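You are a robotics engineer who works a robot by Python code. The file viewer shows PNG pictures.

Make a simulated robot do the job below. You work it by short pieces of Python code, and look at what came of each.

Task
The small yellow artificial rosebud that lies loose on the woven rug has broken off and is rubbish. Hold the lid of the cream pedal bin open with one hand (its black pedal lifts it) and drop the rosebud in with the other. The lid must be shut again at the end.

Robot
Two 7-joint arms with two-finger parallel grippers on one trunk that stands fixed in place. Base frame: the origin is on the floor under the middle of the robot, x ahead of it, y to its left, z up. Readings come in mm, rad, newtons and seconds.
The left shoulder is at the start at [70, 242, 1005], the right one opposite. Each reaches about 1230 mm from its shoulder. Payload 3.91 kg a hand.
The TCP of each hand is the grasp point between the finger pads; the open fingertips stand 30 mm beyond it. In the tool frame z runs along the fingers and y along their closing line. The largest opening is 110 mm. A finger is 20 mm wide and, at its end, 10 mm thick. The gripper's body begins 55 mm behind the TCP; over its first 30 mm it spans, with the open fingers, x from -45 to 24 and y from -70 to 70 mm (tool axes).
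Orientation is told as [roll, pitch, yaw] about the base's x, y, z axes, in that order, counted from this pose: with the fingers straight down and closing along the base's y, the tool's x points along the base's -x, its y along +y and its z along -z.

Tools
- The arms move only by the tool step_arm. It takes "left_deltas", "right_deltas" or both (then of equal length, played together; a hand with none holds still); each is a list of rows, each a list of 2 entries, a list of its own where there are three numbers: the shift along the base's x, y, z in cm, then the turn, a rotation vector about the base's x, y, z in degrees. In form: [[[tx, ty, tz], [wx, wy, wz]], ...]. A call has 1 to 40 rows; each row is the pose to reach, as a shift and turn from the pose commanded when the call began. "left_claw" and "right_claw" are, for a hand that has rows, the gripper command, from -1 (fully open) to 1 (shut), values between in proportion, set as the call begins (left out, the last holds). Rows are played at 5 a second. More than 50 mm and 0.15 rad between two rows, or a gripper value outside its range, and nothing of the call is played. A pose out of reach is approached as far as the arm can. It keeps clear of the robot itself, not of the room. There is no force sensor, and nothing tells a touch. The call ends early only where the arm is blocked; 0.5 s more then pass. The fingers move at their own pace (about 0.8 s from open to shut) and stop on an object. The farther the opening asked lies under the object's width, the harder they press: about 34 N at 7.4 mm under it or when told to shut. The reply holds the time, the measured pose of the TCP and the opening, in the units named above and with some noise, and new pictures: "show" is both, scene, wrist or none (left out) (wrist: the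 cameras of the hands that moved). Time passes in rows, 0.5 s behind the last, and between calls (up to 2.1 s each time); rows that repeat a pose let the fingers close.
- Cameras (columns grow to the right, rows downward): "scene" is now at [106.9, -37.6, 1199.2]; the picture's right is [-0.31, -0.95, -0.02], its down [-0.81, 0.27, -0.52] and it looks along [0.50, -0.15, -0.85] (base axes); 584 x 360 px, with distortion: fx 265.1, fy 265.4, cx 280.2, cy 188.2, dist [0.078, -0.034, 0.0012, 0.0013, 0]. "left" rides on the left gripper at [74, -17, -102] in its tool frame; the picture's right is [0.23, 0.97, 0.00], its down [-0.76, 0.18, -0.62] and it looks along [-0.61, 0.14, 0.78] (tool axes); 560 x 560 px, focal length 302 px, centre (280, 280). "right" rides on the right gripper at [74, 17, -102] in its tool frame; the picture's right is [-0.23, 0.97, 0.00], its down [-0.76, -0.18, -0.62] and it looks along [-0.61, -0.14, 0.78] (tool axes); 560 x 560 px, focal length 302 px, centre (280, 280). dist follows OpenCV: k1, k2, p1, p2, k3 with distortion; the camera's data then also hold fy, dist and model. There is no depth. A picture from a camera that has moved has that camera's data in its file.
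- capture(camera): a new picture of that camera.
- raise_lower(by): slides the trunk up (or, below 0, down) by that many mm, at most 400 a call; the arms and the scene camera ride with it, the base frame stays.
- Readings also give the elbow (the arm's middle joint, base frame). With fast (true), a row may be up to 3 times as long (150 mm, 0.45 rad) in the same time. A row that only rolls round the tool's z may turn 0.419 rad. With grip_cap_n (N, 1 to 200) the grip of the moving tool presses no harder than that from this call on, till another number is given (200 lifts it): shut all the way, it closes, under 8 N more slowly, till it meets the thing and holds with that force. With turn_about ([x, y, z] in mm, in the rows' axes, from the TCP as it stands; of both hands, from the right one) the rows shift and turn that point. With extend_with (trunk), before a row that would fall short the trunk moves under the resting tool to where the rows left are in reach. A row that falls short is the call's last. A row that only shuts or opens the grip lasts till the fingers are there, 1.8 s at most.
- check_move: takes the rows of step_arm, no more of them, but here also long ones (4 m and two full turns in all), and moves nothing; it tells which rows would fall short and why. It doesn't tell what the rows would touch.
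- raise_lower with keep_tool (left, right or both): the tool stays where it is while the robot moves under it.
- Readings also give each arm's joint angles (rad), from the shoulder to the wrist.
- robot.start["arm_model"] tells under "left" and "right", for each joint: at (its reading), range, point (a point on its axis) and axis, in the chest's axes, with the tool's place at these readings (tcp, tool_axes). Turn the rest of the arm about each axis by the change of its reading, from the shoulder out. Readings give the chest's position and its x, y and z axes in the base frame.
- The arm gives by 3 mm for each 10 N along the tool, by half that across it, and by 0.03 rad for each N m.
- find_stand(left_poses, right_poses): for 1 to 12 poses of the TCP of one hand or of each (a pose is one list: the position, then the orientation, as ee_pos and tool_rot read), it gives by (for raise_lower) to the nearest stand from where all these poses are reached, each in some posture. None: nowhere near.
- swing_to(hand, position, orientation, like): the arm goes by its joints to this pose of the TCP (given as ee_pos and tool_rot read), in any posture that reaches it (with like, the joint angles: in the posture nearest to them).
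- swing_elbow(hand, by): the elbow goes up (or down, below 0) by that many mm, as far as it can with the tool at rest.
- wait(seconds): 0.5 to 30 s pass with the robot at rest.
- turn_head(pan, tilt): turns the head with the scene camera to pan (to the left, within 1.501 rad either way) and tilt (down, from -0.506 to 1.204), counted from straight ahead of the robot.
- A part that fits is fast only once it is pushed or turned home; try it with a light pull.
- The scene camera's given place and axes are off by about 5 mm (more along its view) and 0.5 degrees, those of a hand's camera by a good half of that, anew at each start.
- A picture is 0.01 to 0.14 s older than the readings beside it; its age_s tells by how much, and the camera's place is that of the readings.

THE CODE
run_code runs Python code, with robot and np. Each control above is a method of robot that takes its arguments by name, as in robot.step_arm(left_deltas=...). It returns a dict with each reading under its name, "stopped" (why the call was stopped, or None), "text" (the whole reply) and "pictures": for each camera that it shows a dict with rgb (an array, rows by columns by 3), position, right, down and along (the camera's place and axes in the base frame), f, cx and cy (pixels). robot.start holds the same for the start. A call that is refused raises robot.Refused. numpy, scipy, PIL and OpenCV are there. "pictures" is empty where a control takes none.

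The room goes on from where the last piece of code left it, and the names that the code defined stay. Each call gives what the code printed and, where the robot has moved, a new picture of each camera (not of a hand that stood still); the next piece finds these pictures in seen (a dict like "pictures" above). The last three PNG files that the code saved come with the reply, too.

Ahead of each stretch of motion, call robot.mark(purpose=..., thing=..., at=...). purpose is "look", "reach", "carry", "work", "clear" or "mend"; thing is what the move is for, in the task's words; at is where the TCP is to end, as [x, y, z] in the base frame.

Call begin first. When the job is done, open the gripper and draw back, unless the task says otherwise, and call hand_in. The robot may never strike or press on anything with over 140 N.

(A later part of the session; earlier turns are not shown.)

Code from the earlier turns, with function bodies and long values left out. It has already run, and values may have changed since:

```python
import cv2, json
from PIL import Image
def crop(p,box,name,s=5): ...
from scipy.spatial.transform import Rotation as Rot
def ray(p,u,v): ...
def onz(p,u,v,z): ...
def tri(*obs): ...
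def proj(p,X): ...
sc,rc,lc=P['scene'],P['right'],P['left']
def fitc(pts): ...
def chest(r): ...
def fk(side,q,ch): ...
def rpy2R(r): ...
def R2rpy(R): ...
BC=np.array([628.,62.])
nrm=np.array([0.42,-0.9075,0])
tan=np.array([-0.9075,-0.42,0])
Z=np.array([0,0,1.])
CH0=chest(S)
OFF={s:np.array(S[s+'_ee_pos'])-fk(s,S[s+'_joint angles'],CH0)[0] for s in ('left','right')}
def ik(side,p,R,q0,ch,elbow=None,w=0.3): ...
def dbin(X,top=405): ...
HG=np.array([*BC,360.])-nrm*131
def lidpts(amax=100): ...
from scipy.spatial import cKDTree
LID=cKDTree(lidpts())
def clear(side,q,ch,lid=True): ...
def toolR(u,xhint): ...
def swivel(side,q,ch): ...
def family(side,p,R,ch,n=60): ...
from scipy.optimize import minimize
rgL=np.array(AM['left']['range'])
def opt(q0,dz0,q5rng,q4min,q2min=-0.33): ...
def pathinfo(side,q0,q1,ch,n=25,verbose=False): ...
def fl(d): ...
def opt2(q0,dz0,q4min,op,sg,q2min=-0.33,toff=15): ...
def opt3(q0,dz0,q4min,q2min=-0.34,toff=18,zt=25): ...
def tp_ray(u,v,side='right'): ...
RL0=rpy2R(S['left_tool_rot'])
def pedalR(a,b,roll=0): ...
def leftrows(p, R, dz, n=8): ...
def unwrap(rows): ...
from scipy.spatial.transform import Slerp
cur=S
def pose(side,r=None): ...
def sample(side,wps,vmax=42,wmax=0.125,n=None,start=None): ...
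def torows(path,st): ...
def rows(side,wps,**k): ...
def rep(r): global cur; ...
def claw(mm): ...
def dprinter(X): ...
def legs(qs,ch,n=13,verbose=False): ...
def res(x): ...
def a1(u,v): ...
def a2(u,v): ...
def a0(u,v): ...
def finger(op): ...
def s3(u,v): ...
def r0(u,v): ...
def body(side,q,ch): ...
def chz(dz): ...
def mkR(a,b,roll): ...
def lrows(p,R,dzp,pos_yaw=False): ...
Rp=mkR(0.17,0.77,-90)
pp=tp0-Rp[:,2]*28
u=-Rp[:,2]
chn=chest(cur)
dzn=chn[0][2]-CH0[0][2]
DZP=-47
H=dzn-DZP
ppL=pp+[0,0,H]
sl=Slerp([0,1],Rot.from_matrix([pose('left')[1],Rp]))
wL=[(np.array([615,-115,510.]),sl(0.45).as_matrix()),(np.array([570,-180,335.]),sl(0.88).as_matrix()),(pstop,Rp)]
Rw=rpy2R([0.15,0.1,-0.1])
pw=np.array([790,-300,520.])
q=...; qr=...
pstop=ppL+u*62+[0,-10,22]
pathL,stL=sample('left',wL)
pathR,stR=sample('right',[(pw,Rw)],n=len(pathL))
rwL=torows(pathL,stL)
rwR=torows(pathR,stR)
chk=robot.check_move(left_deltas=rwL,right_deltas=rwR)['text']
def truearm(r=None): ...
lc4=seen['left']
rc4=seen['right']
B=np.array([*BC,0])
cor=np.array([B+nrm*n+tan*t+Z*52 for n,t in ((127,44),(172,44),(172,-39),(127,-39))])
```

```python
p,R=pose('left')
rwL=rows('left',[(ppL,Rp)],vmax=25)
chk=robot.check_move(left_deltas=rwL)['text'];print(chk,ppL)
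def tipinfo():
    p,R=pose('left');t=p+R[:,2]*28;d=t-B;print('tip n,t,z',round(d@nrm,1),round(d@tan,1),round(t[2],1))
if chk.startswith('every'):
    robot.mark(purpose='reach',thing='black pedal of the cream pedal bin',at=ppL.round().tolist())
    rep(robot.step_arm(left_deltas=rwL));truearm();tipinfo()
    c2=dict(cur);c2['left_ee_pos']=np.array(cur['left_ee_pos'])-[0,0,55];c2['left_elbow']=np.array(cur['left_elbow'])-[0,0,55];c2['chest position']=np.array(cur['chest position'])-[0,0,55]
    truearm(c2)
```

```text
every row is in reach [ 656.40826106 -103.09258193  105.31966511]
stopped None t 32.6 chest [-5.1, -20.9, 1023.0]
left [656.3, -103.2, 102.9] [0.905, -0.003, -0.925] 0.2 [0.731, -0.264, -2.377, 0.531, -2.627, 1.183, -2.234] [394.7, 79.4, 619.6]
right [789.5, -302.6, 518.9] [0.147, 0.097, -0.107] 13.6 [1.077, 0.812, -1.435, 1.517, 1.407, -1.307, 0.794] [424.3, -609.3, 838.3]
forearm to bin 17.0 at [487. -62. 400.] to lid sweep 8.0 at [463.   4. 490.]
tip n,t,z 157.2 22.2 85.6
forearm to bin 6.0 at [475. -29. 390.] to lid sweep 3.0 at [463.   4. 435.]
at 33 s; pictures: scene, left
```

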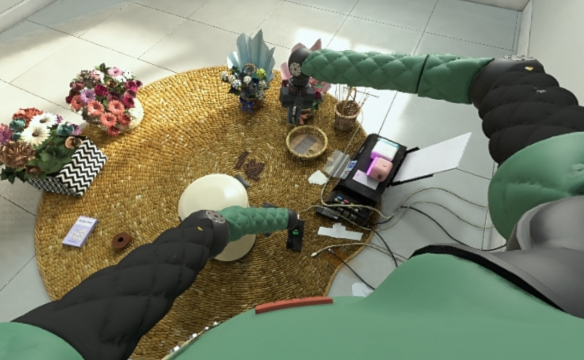

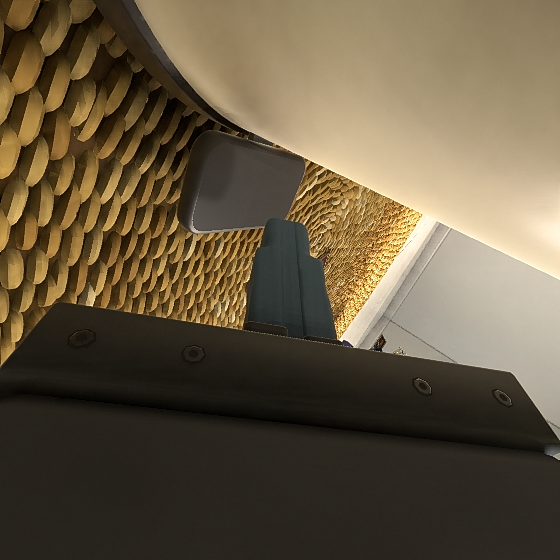

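```python
chn=chest(cur);dzn=chn[0][2]-CH0[0][2];qc=np.array(cur['left_joint angles'])
t,R,pts,_=fk('left',qc,chn);pc,Rc=pose('left')
print('tcp off',pc-t,'wrist off',pc-Rc[:,2]*190-pts[5],'elbow off',np.array(cur['left_elbow'])-pts[3],'rot',Rot.from_matrix(Rc@R.T).as_rotvec(), 'wrist len',np.linalg.norm(t-pts[5]))
OFF['left']=pc-t;EO=np.array(cur['left_elbow'])-pts[3];WO=pc-Rc[:,2]*190-pts[5]
def fseg(q,ch):
    pts=fk('left',q,ch)[2];e=pts[3]+EO;m=pts[4]+0.7*EO+0.3*WO;w=pts[5]+WO
    return np.array([e*(1-s)+m*s for s in np.linspace(0,1,8)]+[m*(1-s)+w*s for s in np.linspace(0,1,25)])
def lidpts2(amax=90):
    out=[]
    for a in np.radians(np.arange(0,amax+1,2.5)):
        e1=nrm*np.cos(a)+Z*np.sin(a);e3=-nrm*np.sin(a)+Z*np.cos(a)
        for r,h in ((126,-5),(125,12),(115,25)):
            for b in np.radians(np.arange(0,181,4)): out.append(HG+e1*(131+r*np.cos(b))+tan*r*np.sin(b)+e3*h)
    return np.array(out)
LID=cKDTree(lidpts2())
def fcl(q,ch):
    s=fseg(q,ch);return np.minimum(dbin(s,365),LID.query(s)[0])-44
print('now, 52 lower',fcl(qc,chz(dzn-52)).min())
def opt4(q2min,q5min,tmax,floor,op=0):
    def parts(x):
        q=x[:7];ch=chz(x[7]*100);t,R,pts,_=fk('left',q,ch);b=body('left',q,ch);t=t+OFF['left']
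        yd=R[:,1]*(-np.sign(R[2,1]));return t+R[:,2]*29+yd*(8+op/2),R,b,ch
    def ineq(x):
        tp,R,b,ch=parts(x);d=dbin(b[:,:3])-b[:,3];m=x[8]*10;e=tp-B
        return np.concatenate([fcl(x[:7],ch)-m,d[31:]-18,b[31:,2]-b[31:,3]-floor,[160-e@nrm,e@nrm-150,tmax-e@tan]])/10
    bd=[(lo+0.03,hi-0.03) for lo,hi in rgL]+[(-4.5,1),(-20,30)];bd[1]=(q2min,2);bd[4]=(q5min,0)
    r=minimize(lambda x:-x[8],[*qc,(dzn-52)/100,0],method='SLSQP',bounds=bd,constraints=[dict(type='eq',fun=lambda x:[(parts(x)[0][2]-26)/10]),dict(type='ineq',fun=ineq)],options=dict(maxiter=100))
    tp,R,b,ch=parts(r.x);u=-R[:,2];p=fk('left',r.x[:7],ch)[0]+OFF['left'];dz=r.x[7]*100
    d=[((p+[0,0,dzn-dz]-pc)/10).tolist(),Rot.from_matrix(R@Rc.T).as_rotvec(degrees=True).tolist()]
    print(q2min,q5min,tmax,floor,op,'clear',round(r.x[8]*10,1),'dz',round(dz),r.x[:7].round(2),'sw',round(swivel('left',r.x[:7],ch)),'u',np.round([u@nrm,u@tan,u[2]],2),np.round(d,1).tolist(),robot.check_move(left_deltas=[d])['text'][:110])
    return r.x,p,R
for q2 in (-0.265,-0.29):
    for fl_,op in ((34,0),(26,0),(30,40)):
        opt4(q2,-2.83,30,fl_,op)
```

```text
tcp off [-1.20286586 -0.7243926   4.8485957 ] wrist off [-2.17383058 -1.95089666  2.96115104] elbow off [-1.37050459  7.47555787  0.95033398] rot [ 0.01379968 -0.00536525 -0.00311271] wrist len 189.9920672844051
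now, 52 lower 4.705344255557826
-0.265 -2.83 30 34 0 clear 31.6 dz -9 [ 0.64 -0.26 -2.33  0.43 -2.83  1.1  -2.31] sw 80 u [0.07 0.8  0.59] [[-0.9, 0.7, -2.8], [2.7, -0.5, -8.9]] left hand would fall short: row 1 (row 1: the arm would meet the robot's body; short by 15.0 mm and 0.087 rad;
-0.265 -2.83 30 26 0 clear 31.7 dz -10 [ 0.64 -0.26 -2.34  0.43 -2.83  1.11 -2.31] sw 80 u [0.06 0.8  0.59] [[-0.9, 0.7, -2.8], [2.7, -0.5, -8.9]] left hand would fall short: row 1 (row 1: the arm would meet the robot's body; short by 15.0 mm and 0.087 rad;
-0.265 -2.83 30 30 40 clear 25.7 dz -11 [ 0.66 -0.26 -2.3   0.44 -2.83  1.18 -2.31] sw 81 u [0.12 0.82 0.56] [[0.1, 1.1, -1.1], [4.5, -2.2, -5.6]] left hand would fall short: row 1 (row 1: the arm would meet the robot's body; short by 7.0 mm and 0.07 rad; a
-0.29 -2.83 30 34 0 clear 42.5 dz -3 [ 0.61 -0.29 -2.36  0.35 -2.83  1.06 -2.3 ] sw 79 u [0.05 0.81 0.59] [[-0.8, 0.6, -3.4], [2.1, -1.4, -9.2]] left hand would fall short: row 1 (row 1: the arm would meet the robot's body; short by 27.0 mm and 0.122 rad;
-0.29 -2.83 30 26 0 clear 44.2 dz -12 [ 0.63 -0.29 -2.47  0.39 -2.83  1.12 -2.22] sw 73 u [0.02 0.85 0.52] [[-1.1, 0.7, -2.7], [3.8, -5.6, -11.0]] left hand would fall short: row 1 (row 1: the arm would meet the robot's body; short by 22.0 mm and 0.157 rad;
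-0.29 -2.83 30 30 40 clear 39.0 dz -11 [ 0.64 -0.29 -2.43  0.4  -2.83  1.19 -2.22] sw 75 u [0.07 0.87 0.48] [[-0.3, 1.0, -1.1], [5.5, -7.3, -8.0]] left hand would fall short: row 1 (row 1: the arm would meet the robot's body; short by 12.0 mm and 0.157 rad;
at 33 s; pictures: scene
```

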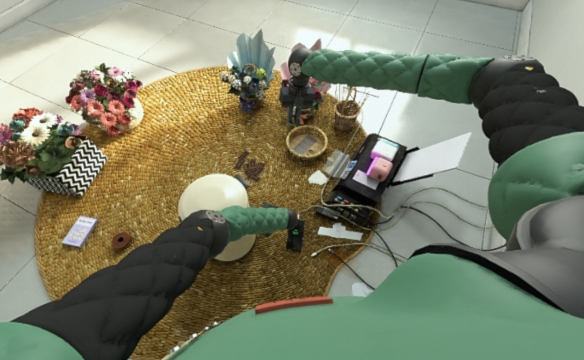

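```python
cands=[]
for a in (0.17,0.11,0.06):
  for c in (0.615,0.56):
    b=np.sqrt(1-a*a-c*c);R=mkR(a,b,-90);yd=R[:,1]*(-np.sign(R[2,1]))
    con=B+nrm*158+tan*30+Z*26;p=con-R[:,2]*29-yd*8
    rv=Rot.from_matrix(R@Rc.T).as_rotvec(degrees=True).tolist();ok=None
    for h in range(80,20,-2):
        d=((p+[0,0,h]-pc)/10).tolist()
        if robot.check_move(left_deltas=[[d,rv]])['text'].startswith('every'): ok=h
        else: break
    if ok is None: print(a,c,'none');continue
    ch=chz(dzn-ok);out=[]
    for el in ([450,60,640],[400,100,560],[380,130,500]):
        q,e=ik('left',p,R,qc,ch,np.array(el));out.append((round(swivel('left',q,ch)),q[[0,1,4]].round(2).tolist(),round(fcl(q,ch).min())))
    print(a,c,'h',ok,out,fl(clear('left',q,ch)));cands.append((a,c,ok,p,R))
```

```text
0.17 0.615 h 46 [(69, [0.71, -0.31, -2.51], 22), (87, [0.66, -0.26, -2.8], 24), (87, [0.66, -0.26, -2.8], 24)] {'arm': 24.0, 'hand': 26.0, 'lid': 24.0, 'floor': 38.0}
0.17 0.56 h 58 [(69, [0.72, -0.31, -2.57], 24), (84, [0.68, -0.27, -2.8], 24), (84, [0.67, -0.27, -2.8], 24)] {'arm': 25.0, 'hand': 30.0, 'lid': 24.0, 'floor': 32.0}
0.11 0.615 h 36 [(69, [0.7, -0.3, -2.58], 24), (83, [0.66, -0.26, -2.8], 25), (83, [0.66, -0.26, -2.8], 25)] {'arm': 25.0, 'hand': 24.0, 'lid': 25.0, 'floor': 38.0}
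0.11 0.56 h 48 [(69, [0.7, -0.3, -2.64], 25), (80, [0.67, -0.27, -2.8], 26), (80, [0.67, -0.27, -2.8], 26)] {'arm': 26.0, 'hand': 27.0, 'lid': 25.0, 'floor': 32.0}
0.06 0.615 h 28 [(69, [0.69, -0.29, -2.64], 25), (80, [0.66, -0.26, -2.8], 25), (80, [0.66, -0.26, -2.8], 25)] {'arm': 26.0, 'hand': 21.0, 'lid': 25.0, 'floor': 38.0}
0.06 0.56 h 40 [(70, [0.69, -0.29, -2.7], 26), (77, [0.67, -0.27, -2.8], 26), (77, [0.67, -0.27, -2.8], 26)] {'arm': 27.0, 'hand': 25.0, 'lid': 26.0, 'floor': 32.0}
at 33 s; pictures: scene
```

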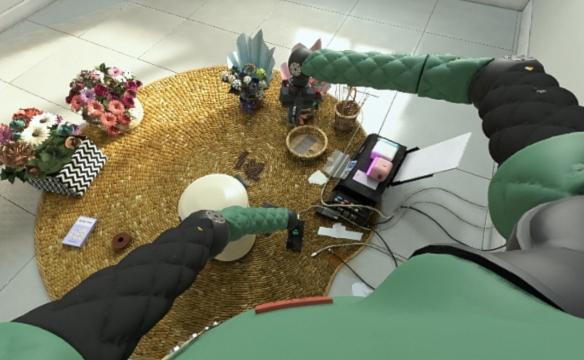

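```python
a,c,ok,pP,Rp=[k for k in cands if k[0]==0.11 and k[1]==0.615][0]
pP=pP-tan*1.5
tgt=pP+[0,0,38]
rwL=rows('left',[(tgt,Rp)],n=3)
chk=robot.check_move(left_deltas=rwL)['text'];print(chk,tgt)
def contact():
    p,R=pose('left');yd=R[:,1]*(-np.sign(R[2,1]));t=p+R[:,2]*29+yd*8;d=t-B;print('contact n,t,z',round(d@nrm,1),round(d@tan,1),round(t[2],1));return t[2]
def gap(low=0):
    p,R=pose('left');w=p-R[:,2]*190;e=np.array(cur['left_elbow'],float)
    pts=fk('left',np.array(cur['left_joint angles']),chest(cur))[2];m=pts[4]+(e-pts[3])*0.7+(w-pts[5])*0.3
    s=np.array([e*(1-s)+m*s for s in np.linspace(0,1,8)]+[m*(1-s)+w*s for s in np.linspace(0,1,25)])-[0,0,low]
    g=(np.minimum(dbin(s,365),LID.query(s)[0])-44).min();print('gap',round(g,1));return g
if chk.startswith('every'):
    robot.mark(purpose='work',thing='black pedal of the cream pedal bin',at=pP.round().tolist())
    rep(robot.step_arm(left_deltas=rwL));z=contact();g=gap(z-26)
    if g>12:
        rep(robot.raise_lower(by=-float(round(z-38))));contact();gap()
```

```text
every row is in reach [ 653.41976524 -103.09129772   88.14340725]
stopped None t 34.0 chest [-4.5, -19.8, 1021.2]
left [653.2, -102.0, 88.9] [0.912, 0.001, -0.992] 0.2 [0.688, -0.25, -2.304, 0.501, -2.761, 1.145, -2.274] [373.2, 79.1, 605.3]
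right [789.5, -302.5, 518.9] [0.147, 0.099, -0.107] 13.6 [1.094, 0.815, -1.457, 1.518, 1.419, -1.299, 0.798] [425.0, -612.8, 840.9]
contact n,t,z 156.8 28.2 64.8
gap 19.9
stopped None t 35.0 chest [-6.4, -18.2, 994.5]
left [653.6, -101.7, 64.5] [0.919, 0.005, -0.99] 0.2 [0.684, -0.255, -2.3, 0.492, -2.766, 1.152, -2.278] [376.6, 80.5, 579.6]
right [789.7, -300.5, 492.2] [0.147, 0.097, -0.107] 13.6 [1.089, 0.812, -1.45, 1.515, 1.417, -1.299, 0.794] [426.1, -608.7, 812.6]
contact n,t,z 156.5 27.5 40.5
gap 17.3
at 35 s; pictures: scene, right, left
```

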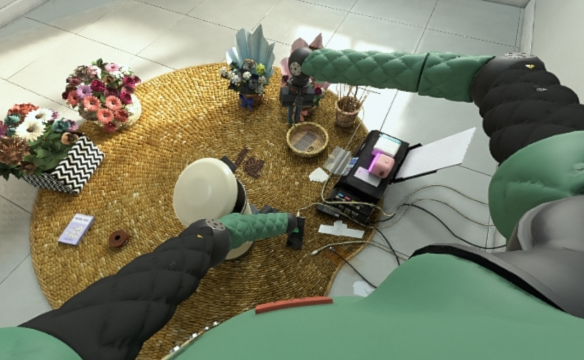

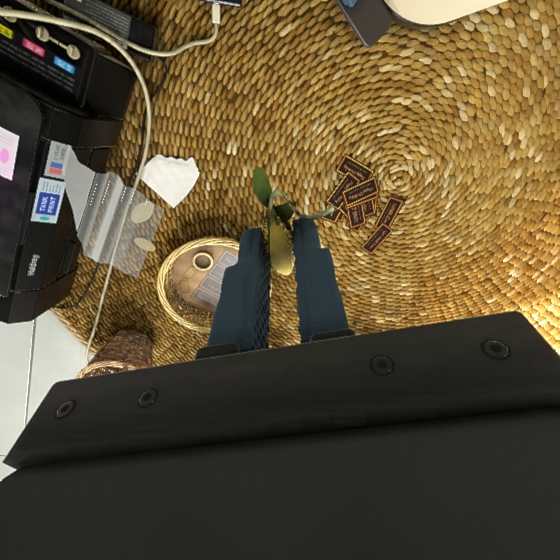

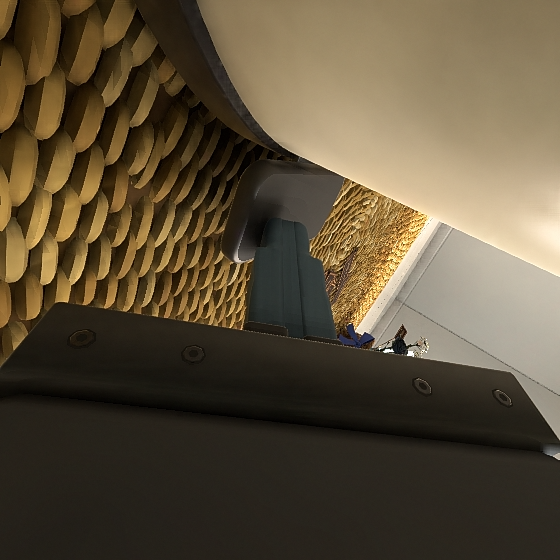

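```python
def lidshow(p,name,angs):
    s=7;x0,y0=130,110
    im=np.array(Image.fromarray(p['rgb']).crop((x0,y0,x0+160,y0+160)).resize((160*s,160*s),Image.BICUBIC))
    for a in angs:
        e1=nrm*np.cos(np.radians(a))+Z*np.sin(np.radians(a))
        uv=(proj(p,[HG+e1*272+tan*33,HG+e1*272-tan*33])+0.5-[x0,y0])*s
        for w in uv: cv2.circle(im,tuple(w.round().astype(int).tolist()),3,(255,0,0),-1)
        cv2.putText(im,str(a),tuple((uv[1]+[4,-8]).round().astype(int).tolist()),0,0.5,(0,0,255),2)
    Image.fromarray(im).save(name)
lidshow(seen['scene'],'a.png',range(0,91,10))
crop(seen['left'],(190,120,370,300),'b.png',5)
```

```text
at 35 s; pictures: a.png, b.png
```

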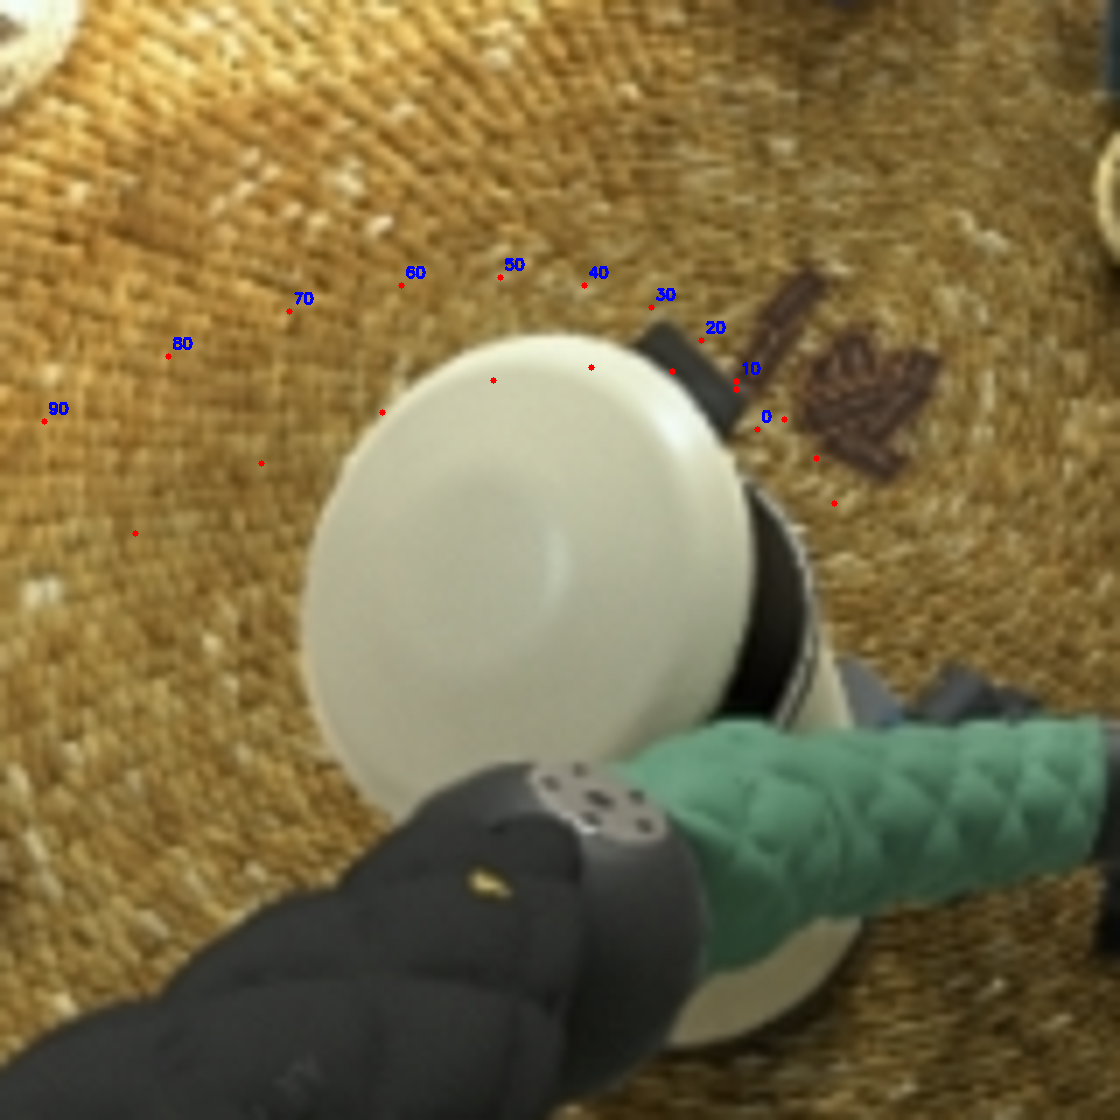

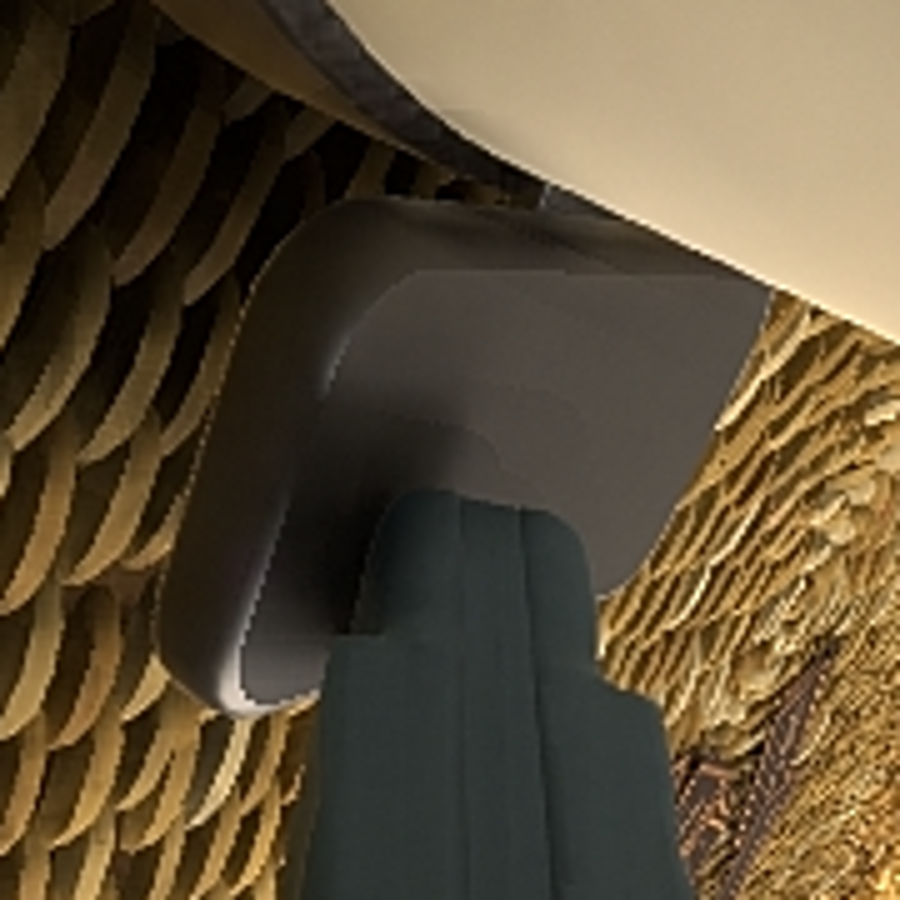

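```python
robot.mark(purpose='work',thing='black pedal of the cream pedal bin',at=(pose('left')[0]-[0,0,15]).round().tolist())
rep(robot.raise_lower(by=-15));contact();gap()
lidshow(robot.capture(camera='scene')['pictures']['scene'],'a.png',range(0,101,10))
```

```text
stopped None t 35.9 chest [-6.4, -18.7, 980.9]
left [653.4, -103.1, 48.3] [0.919, 0.006, -0.99] 0.2 [0.679, -0.258, -2.3, 0.48, -2.765, 1.147, -2.281] [374.0, 75.6, 560.3]
right [789.6, -300.5, 476.7] [0.147, 0.099, -0.107] 13.6 [1.091, 0.813, -1.456, 1.515, 1.419, -1.297, 0.796] [425.9, -610.4, 800.9]
contact n,t,z 157.7 28.3 24.3
gap 20.6
at 36 s; pictures: scene, right, left, a.png
```

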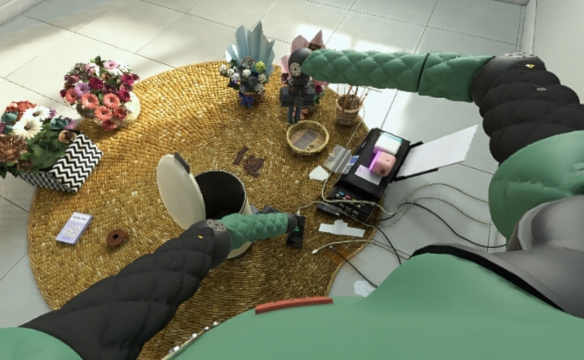

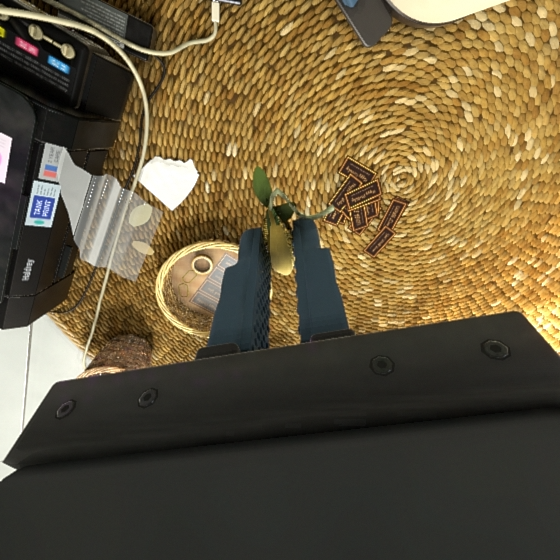

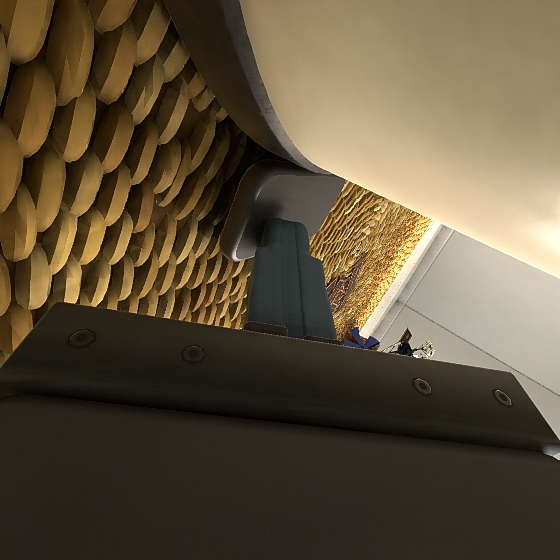

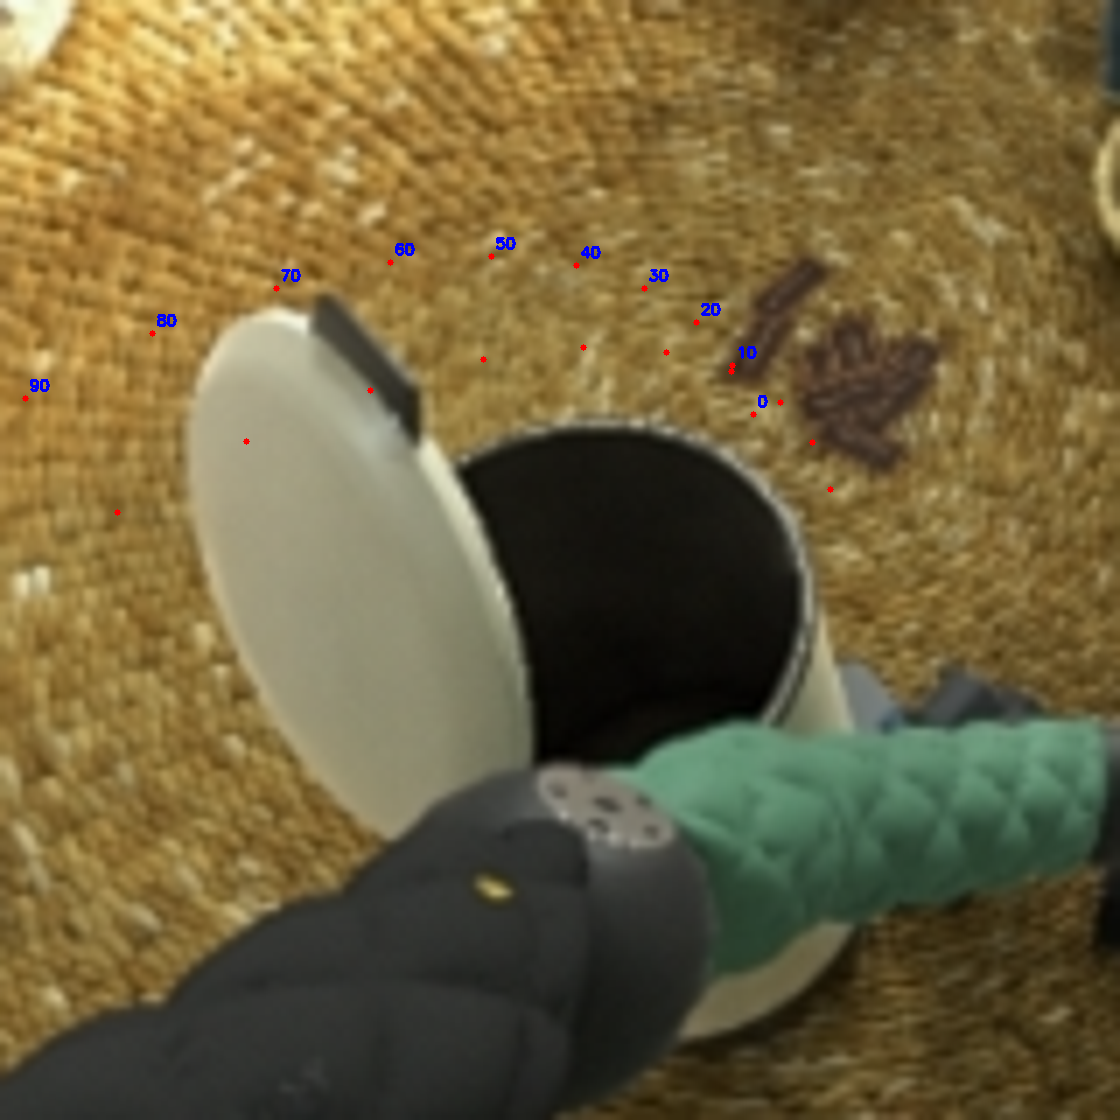

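```python
ud=nrm*np.sin(0.33)+Z*np.cos(0.33);Rd=toolR(ud,np.array([-1,0.0,0]))
pd=B+nrm*30+Z*362+ud*25
pathR,stR=sample('right',[(B+nrm*130+Z*450-tan*15,Rd),(pd,Rd)],vmax=38)
rwR=torows(pathR,stR);chk=robot.check_move(right_deltas=rwR)['text'];print(chk,pd,R2rpy(Rd))
chn=chest(cur);OFF['right']=pose('right')[0]-fk('right',np.array(cur['right_joint angles']),chn)[0]
e1=nrm*np.cos(np.radians(64))+Z*np.sin(np.radians(64))
disc=np.array([HG+e1*(131+r*np.cos(b))+tan*r*np.sin(b) for r in (0,40,80,126,143) for b in np.radians(np.arange(0,360,8))]);DT=cKDTree(disc)
qr=np.array(cur['right_joint angles']);bl=body('left',np.array(cur['left_joint angles']),chn);mins=[]
for p2,R2 in pathR:
    qr,e2=ik('right',p2,R2,qr,chn,w=1);br=body('right',qr,chn)
    dd=(np.linalg.norm(bl[:,None,:3]-br[None,:,:3],axis=2)-bl[:,None,3]-br[None,:,3]).min()
    dl=(DT.query(br[:,:3])[0]-br[:,3]).min();mins.append(min(dd,dl));print(p2.round(),round(dd),round(dl),qr.round(1))
if chk.startswith('every') and min(mins)>35:
    robot.mark(purpose='carry',thing='yellow rosebud',at=pd.round().tolist())
    rep(robot.step_arm(right_deltas=rwR));contact();gap()
```

```text
every row is in reach [644.0024518   27.42327379 385.65105859] [0.30403305 0.13033308 0.04075515]
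[ 785. -284.  478.] 340 330 [ 1.1  0.8 -1.5  1.5  1.4 -1.3  0.8]
[ 774. -250.  480.] 318 298 [ 1.1  0.8 -1.5  1.6  1.4 -1.3  0.8]
[ 764. -217.  481.] 297 267 [ 1.1  0.8 -1.5  1.6  1.4 -1.3  0.9]
[ 753. -185.  481.] 275 236 [ 1.1  0.7 -1.5  1.6  1.4 -1.3  0.9]
[ 742. -153.  479.] 253 206 [ 1.1  0.7 -1.5  1.6  1.4 -1.3  0.9]
[ 731. -123.  475.] 231 177 [ 1.1  0.7 -1.5  1.6  1.4 -1.2  1. ]
[718. -94. 468.] 208 149 [ 1.   0.6 -1.5  1.7  1.4 -1.2  1. ]
[705. -67. 459.] 184 123 [ 1.   0.6 -1.5  1.7  1.4 -1.2  1. ]
[691. -41. 445.] 159 101 [ 1.   0.6 -1.5  1.7  1.3 -1.2  1. ]
[677. -18. 428.] 132 81 [ 1.   0.6 -1.5  1.7  1.3 -1.2  1. ]
[661.   4. 409.] 106 66 [ 1.   0.5 -1.5  1.7  1.3 -1.2  1.1]
[650.  20. 393.] 87 58 [ 0.9  0.5 -1.5  1.6  1.3 -1.1  1.1]
[644.  27. 386.] 79 52 [ 0.9  0.5 -1.5  1.6  1.2 -1.1  1.1]
stopped None t 39.3 chest [-5.2, -16.7, 980.2]
left [653.5, -103.0, 48.0] [0.913, 0.002, -0.989] 0.2 [0.681, -0.257, -2.3, 0.483, -2.765, 1.145, -2.283] [374.0, 75.6, 560.3]
right [644.0, 27.1, 387.2] [0.306, 0.126, 0.045] 13.6 [0.937, 0.482, -1.534, 1.635, 1.241, -1.152, 1.103] [472.5, -460.2, 683.2]
contact n,t,z 157.7 28.3 23.9
gap 20.4
at 39 s; pictures: scene, right
```

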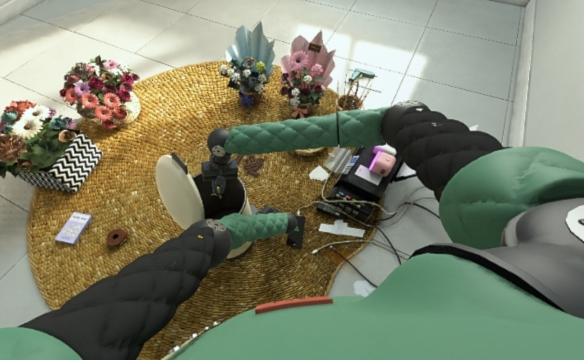

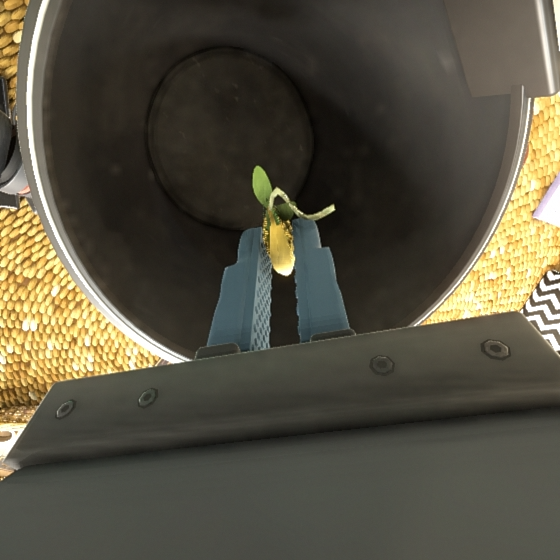

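```python
robot.mark(purpose='clear',thing='yellow rosebud',at=pd.round().tolist())
r=rep(robot.step_arm(right_deltas=[[[0,0,0],[0,0,0]]],right_claw=claw(65),show='wrist'))
r2=robot.capture(camera='right');crop(r2['pictures']['right'],(120,20,380,280),'a.png',3)
```

```text
stopped None t 40.8 chest [-5.5, -16.5, 980.2]
left [653.5, -103.1, 48.0] [0.913, 0.002, -0.989] 0.2 [0.679, -0.257, -2.3, 0.482, -2.763, 1.145, -2.283] [375.2, 78.7, 557.2]
right [644.3, 27.2, 387.0] [0.302, 0.126, 0.047] 65.2 [0.937, 0.482, -1.534, 1.634, 1.239, -1.154, 1.103] [470.6, -462.5, 682.0]
at 41 s; pictures: scene, right, a.png
```

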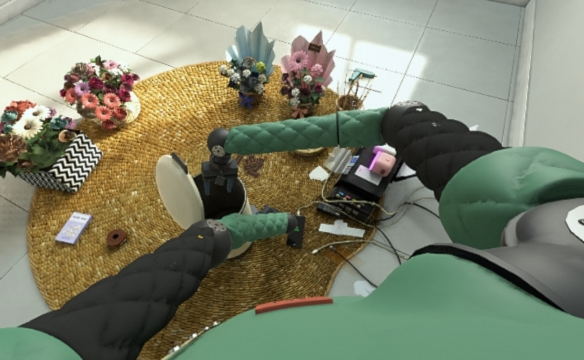

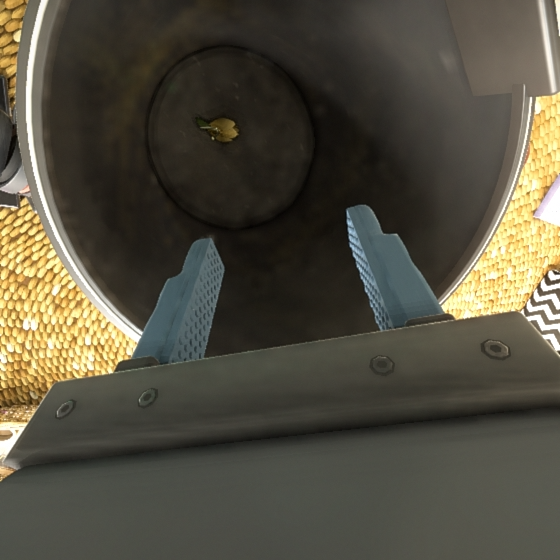

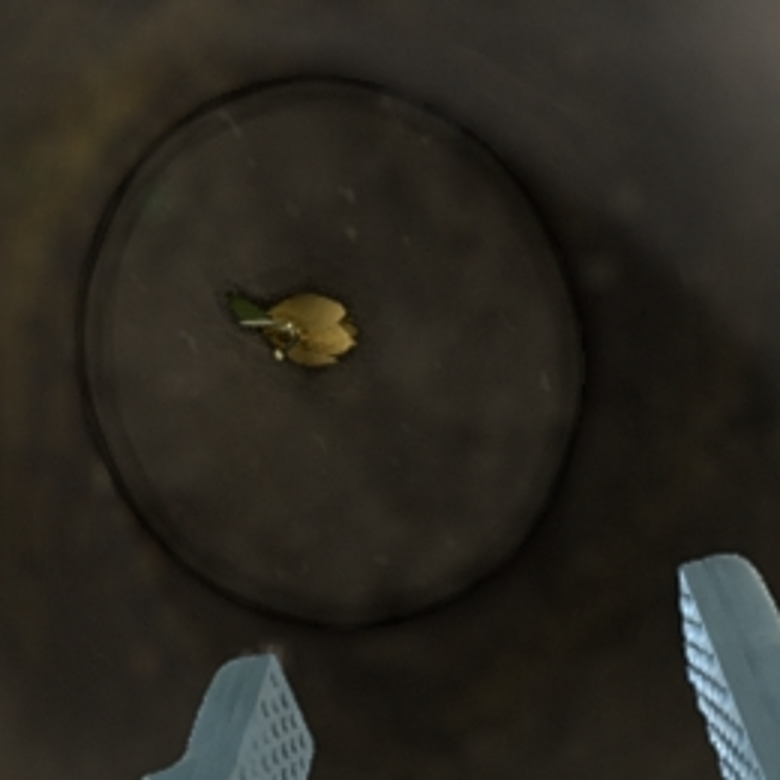

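```python
pout=np.array([750,-300,500.])
rwR=rows('right',[(pd+ud*65+nrm*10,Rd),(B+nrm*190+Z*495,Rd),(pout,Rd)])
chk=robot.check_move(right_deltas=rwR)['text'];print(chk,len(rwR))
if chk.startswith('every'):
    robot.mark(purpose='clear',thing='cream pedal bin',at=pout.tolist())
    rep(robot.step_arm(right_deltas=rwR,right_claw=-1));contact();gap()
    if cur['stopped'] is None and np.linalg.norm(pose('right')[0]-pout)<15:
        robot.mark(purpose='work',thing='black pedal of the cream pedal bin (let the lid shut)',at=(pose('left')[0]+[0,0,60]).round().tolist())
        rep(robot.raise_lower(by=60));contact();gap()
```

```text
every row is in reach 12
stopped None t 43.7 chest [-6.0, -19.3, 980.1]
left [653.5, -103.2, 47.9] [0.913, 0.002, -0.989] 0.2 [0.679, -0.257, -2.3, 0.48, -2.765, 1.141, -2.281] [376.1, 78.1, 563.1]
right [750.5, -299.8, 499.6] [0.308, 0.13, 0.037] 110.0 [1.049, 0.887, -1.398, 1.602, 1.557, -1.278, 0.627] [394.4, -638.3, 798.1]
contact n,t,z 157.9 28.4 23.8
gap 18.3
stopped None t 45.0 chest [-5.6, -19.2, 1039.6]
left [652.8, -100.8, 106.3] [0.912, 0.0, -0.989] 0.2 [0.686, -0.253, -2.309, 0.492, -2.756, 1.14, -2.274] [375.2, 83.0, 623.3]
right [750.0, -300.8, 558.5] [0.308, 0.13, 0.037] 110.0 [1.054, 0.887, -1.401, 1.606, 1.557, -1.278, 0.632] [392.3, -639.8, 857.7]
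contact n,t,z 155.5 28.0 82.2
gap 20.3
at 45 s; pictures: scene, right, left
```

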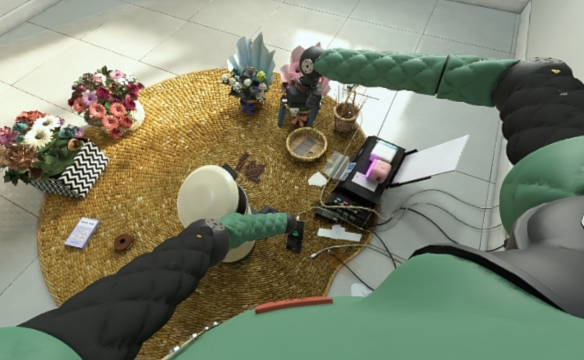

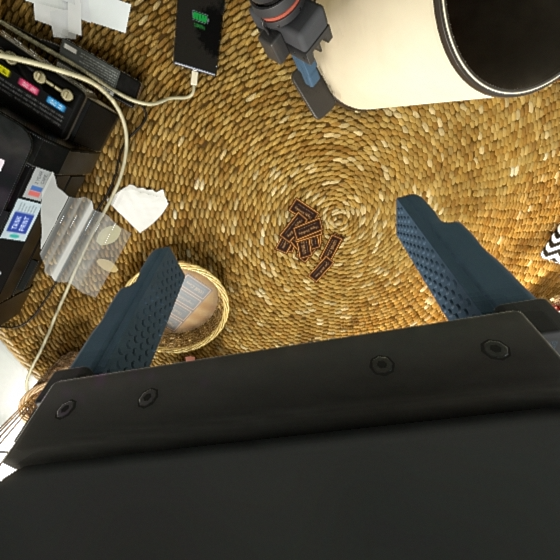

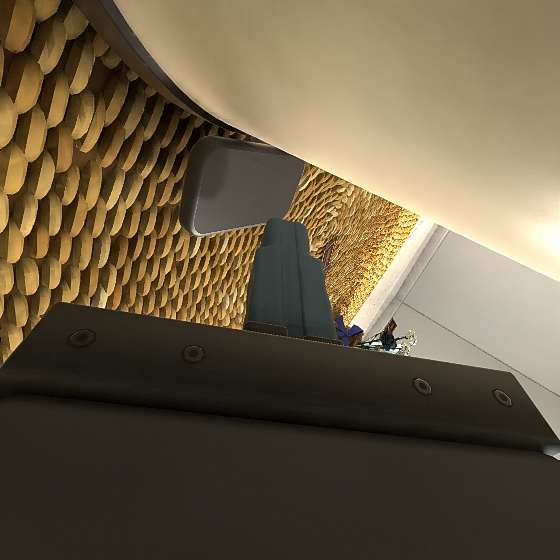

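```python
lidshow(seen['scene'],'a.png',range(0,71,10))
rep(robot.wait(seconds=2))
lidshow(robot.capture(camera='scene')['pictures']['scene'],'b.png',range(0,71,10))
Image.fromarray(robot.capture(camera='right')['pictures']['right']['rgb']).save('c.png')
```

```text
stopped None t 47.3 chest [-5.5, -19.5, 1039.6]
left [653.1, -101.1, 106.6] [0.912, 0.0, -0.989] 0.2 [0.686, -0.253, -2.309, 0.494, -2.756, 1.14, -2.274] [381.1, 83.8, 621.4]
right [750.2, -301.1, 558.1] [0.308, 0.13, 0.037] 110.0 [1.054, 0.887, -1.401, 1.606, 1.557, -1.278, 0.632] [392.9, -639.0, 860.6]
at 47 s; pictures: scene, a.png, b.png, c.png
```

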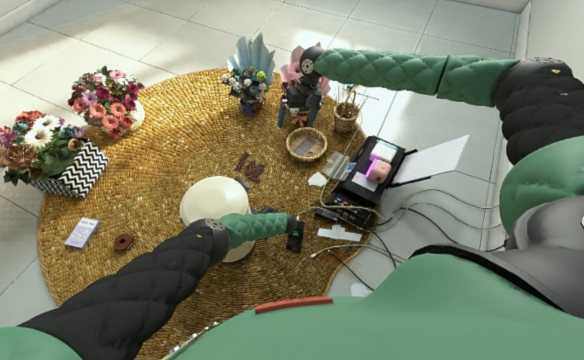

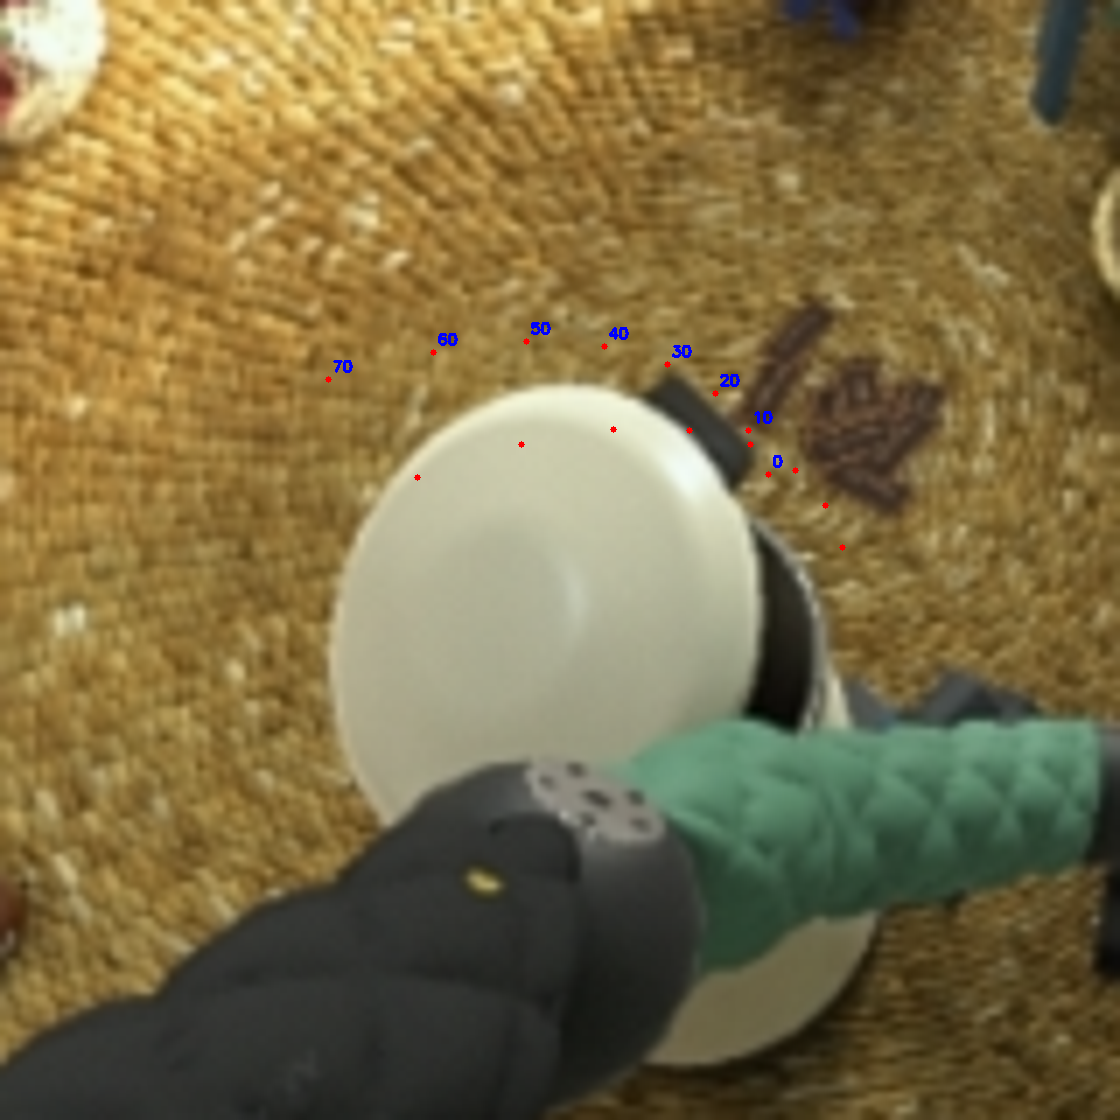

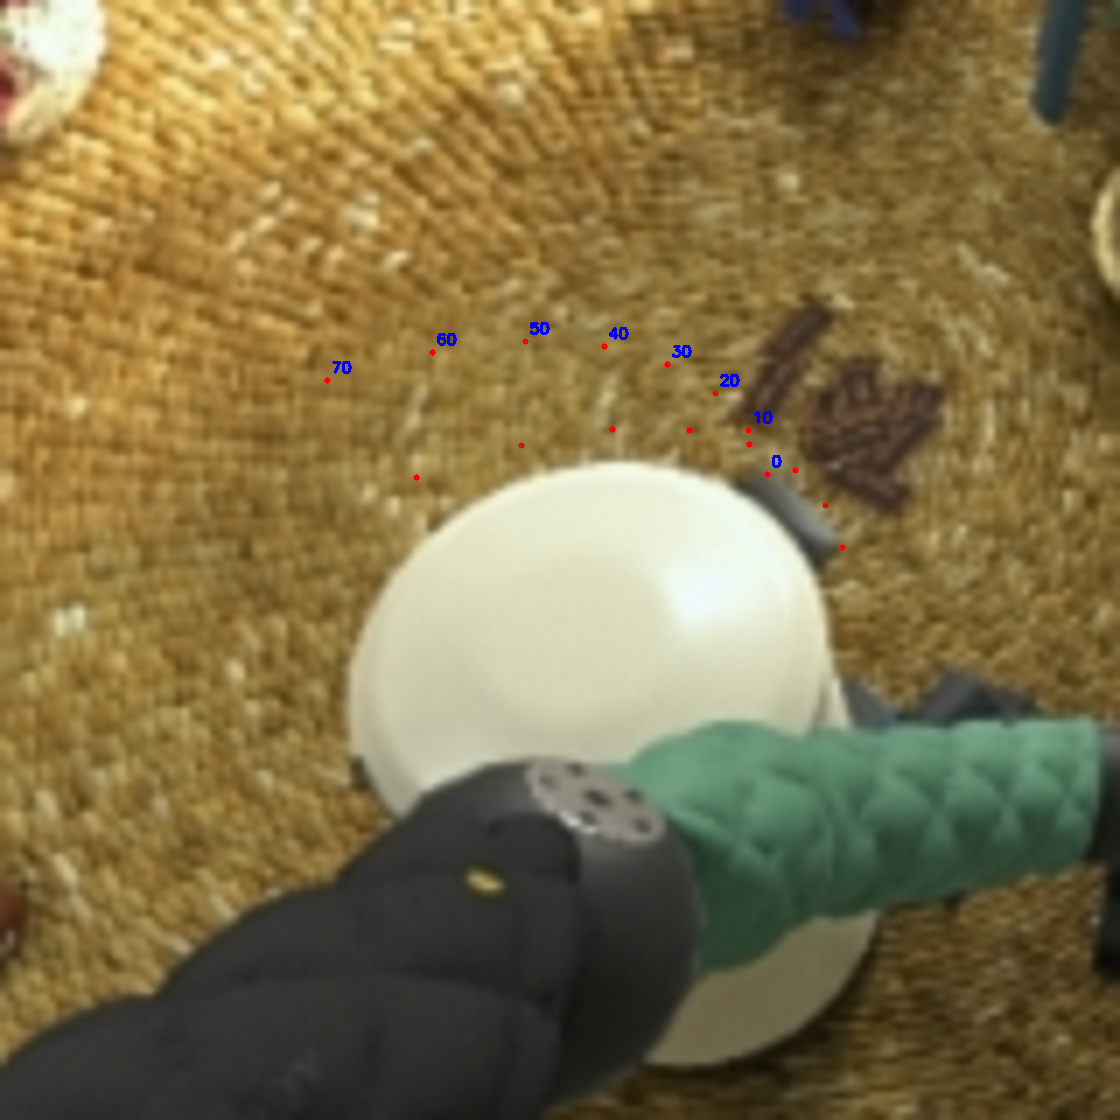

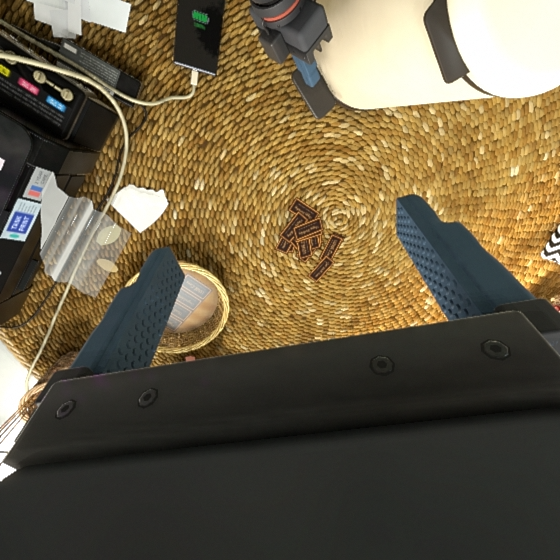

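```python
p,R=pose('left');u=-R[:,2]
pend=np.array([545,-190,430.]);Rend=Slerp([0,1],Rot.from_matrix([R,RL0]))(0.3).as_matrix()
pathL,stL=sample('left',[(p+u*70+[0,-14,25],R),(np.array([565,-185,290.]),R),(pend,Rend)])
rwL=torows(pathL,stL);chk=robot.check_move(left_deltas=rwL)['text'];print(chk,len(rwL))
chn=chest(cur);q=np.array(cur['left_joint angles']);gs=[]
for p2,R2 in pathL:
    q,e=ik('left',p2,R2,q,chn,w=1);gs.append(round((dbin(fseg(q,chn),385)-44).min()))
print(gs)
if chk.startswith('every') and min(gs)>12:
    robot.mark(purpose='clear',thing='cream pedal bin',at=pend.tolist())
    rep(robot.step_arm(left_deltas=rwL,left_claw=-1))
    pe=robot.capture(camera='scene')['pictures']['scene']
    # compare with the start picture on the floor plane
    xs,ys=np.meshgrid(np.arange(1400,350,-1.5),np.arange(850,-900,-1.5),indexing='ij');X=np.stack([xs.ravel(),ys.ravel(),np.full(xs.size,15.)],1)
    ims=[]
    for pic in (sc,pe):
        uv=proj(pic,X).astype(np.float32).reshape(*xs.shape,2);ims.append(cv2.remap(pic['rgb'],uv[...,0],uv[...,1],cv2.INTER_CUBIC))
    Image.fromarray(np.vstack(ims)).save('a.png');lidshow(pe,'b.png',[0,10])
```

```text
every row is in reach 11
[29, 40, 57, 76, 97, 119, 142, 165, 190, 209, 218]
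stopped None t 49.9 chest [-3.8, -20.5, 1042.4]
left [546.9, -190.5, 429.5] [0.647, -0.104, -0.705] 109.9 [1.126, -0.038, -2.046, 1.585, -2.405, 1.712, -1.927] [547.7, 189.3, 792.7]
right [750.2, -301.0, 558.3] [0.308, 0.13, 0.037] 110.0 [1.052, 0.887, -1.401, 1.606, 1.555, -1.274, 0.632] [395.7, -640.8, 861.6]
at 50 s; pictures: scene, left, a.png, b.png
```

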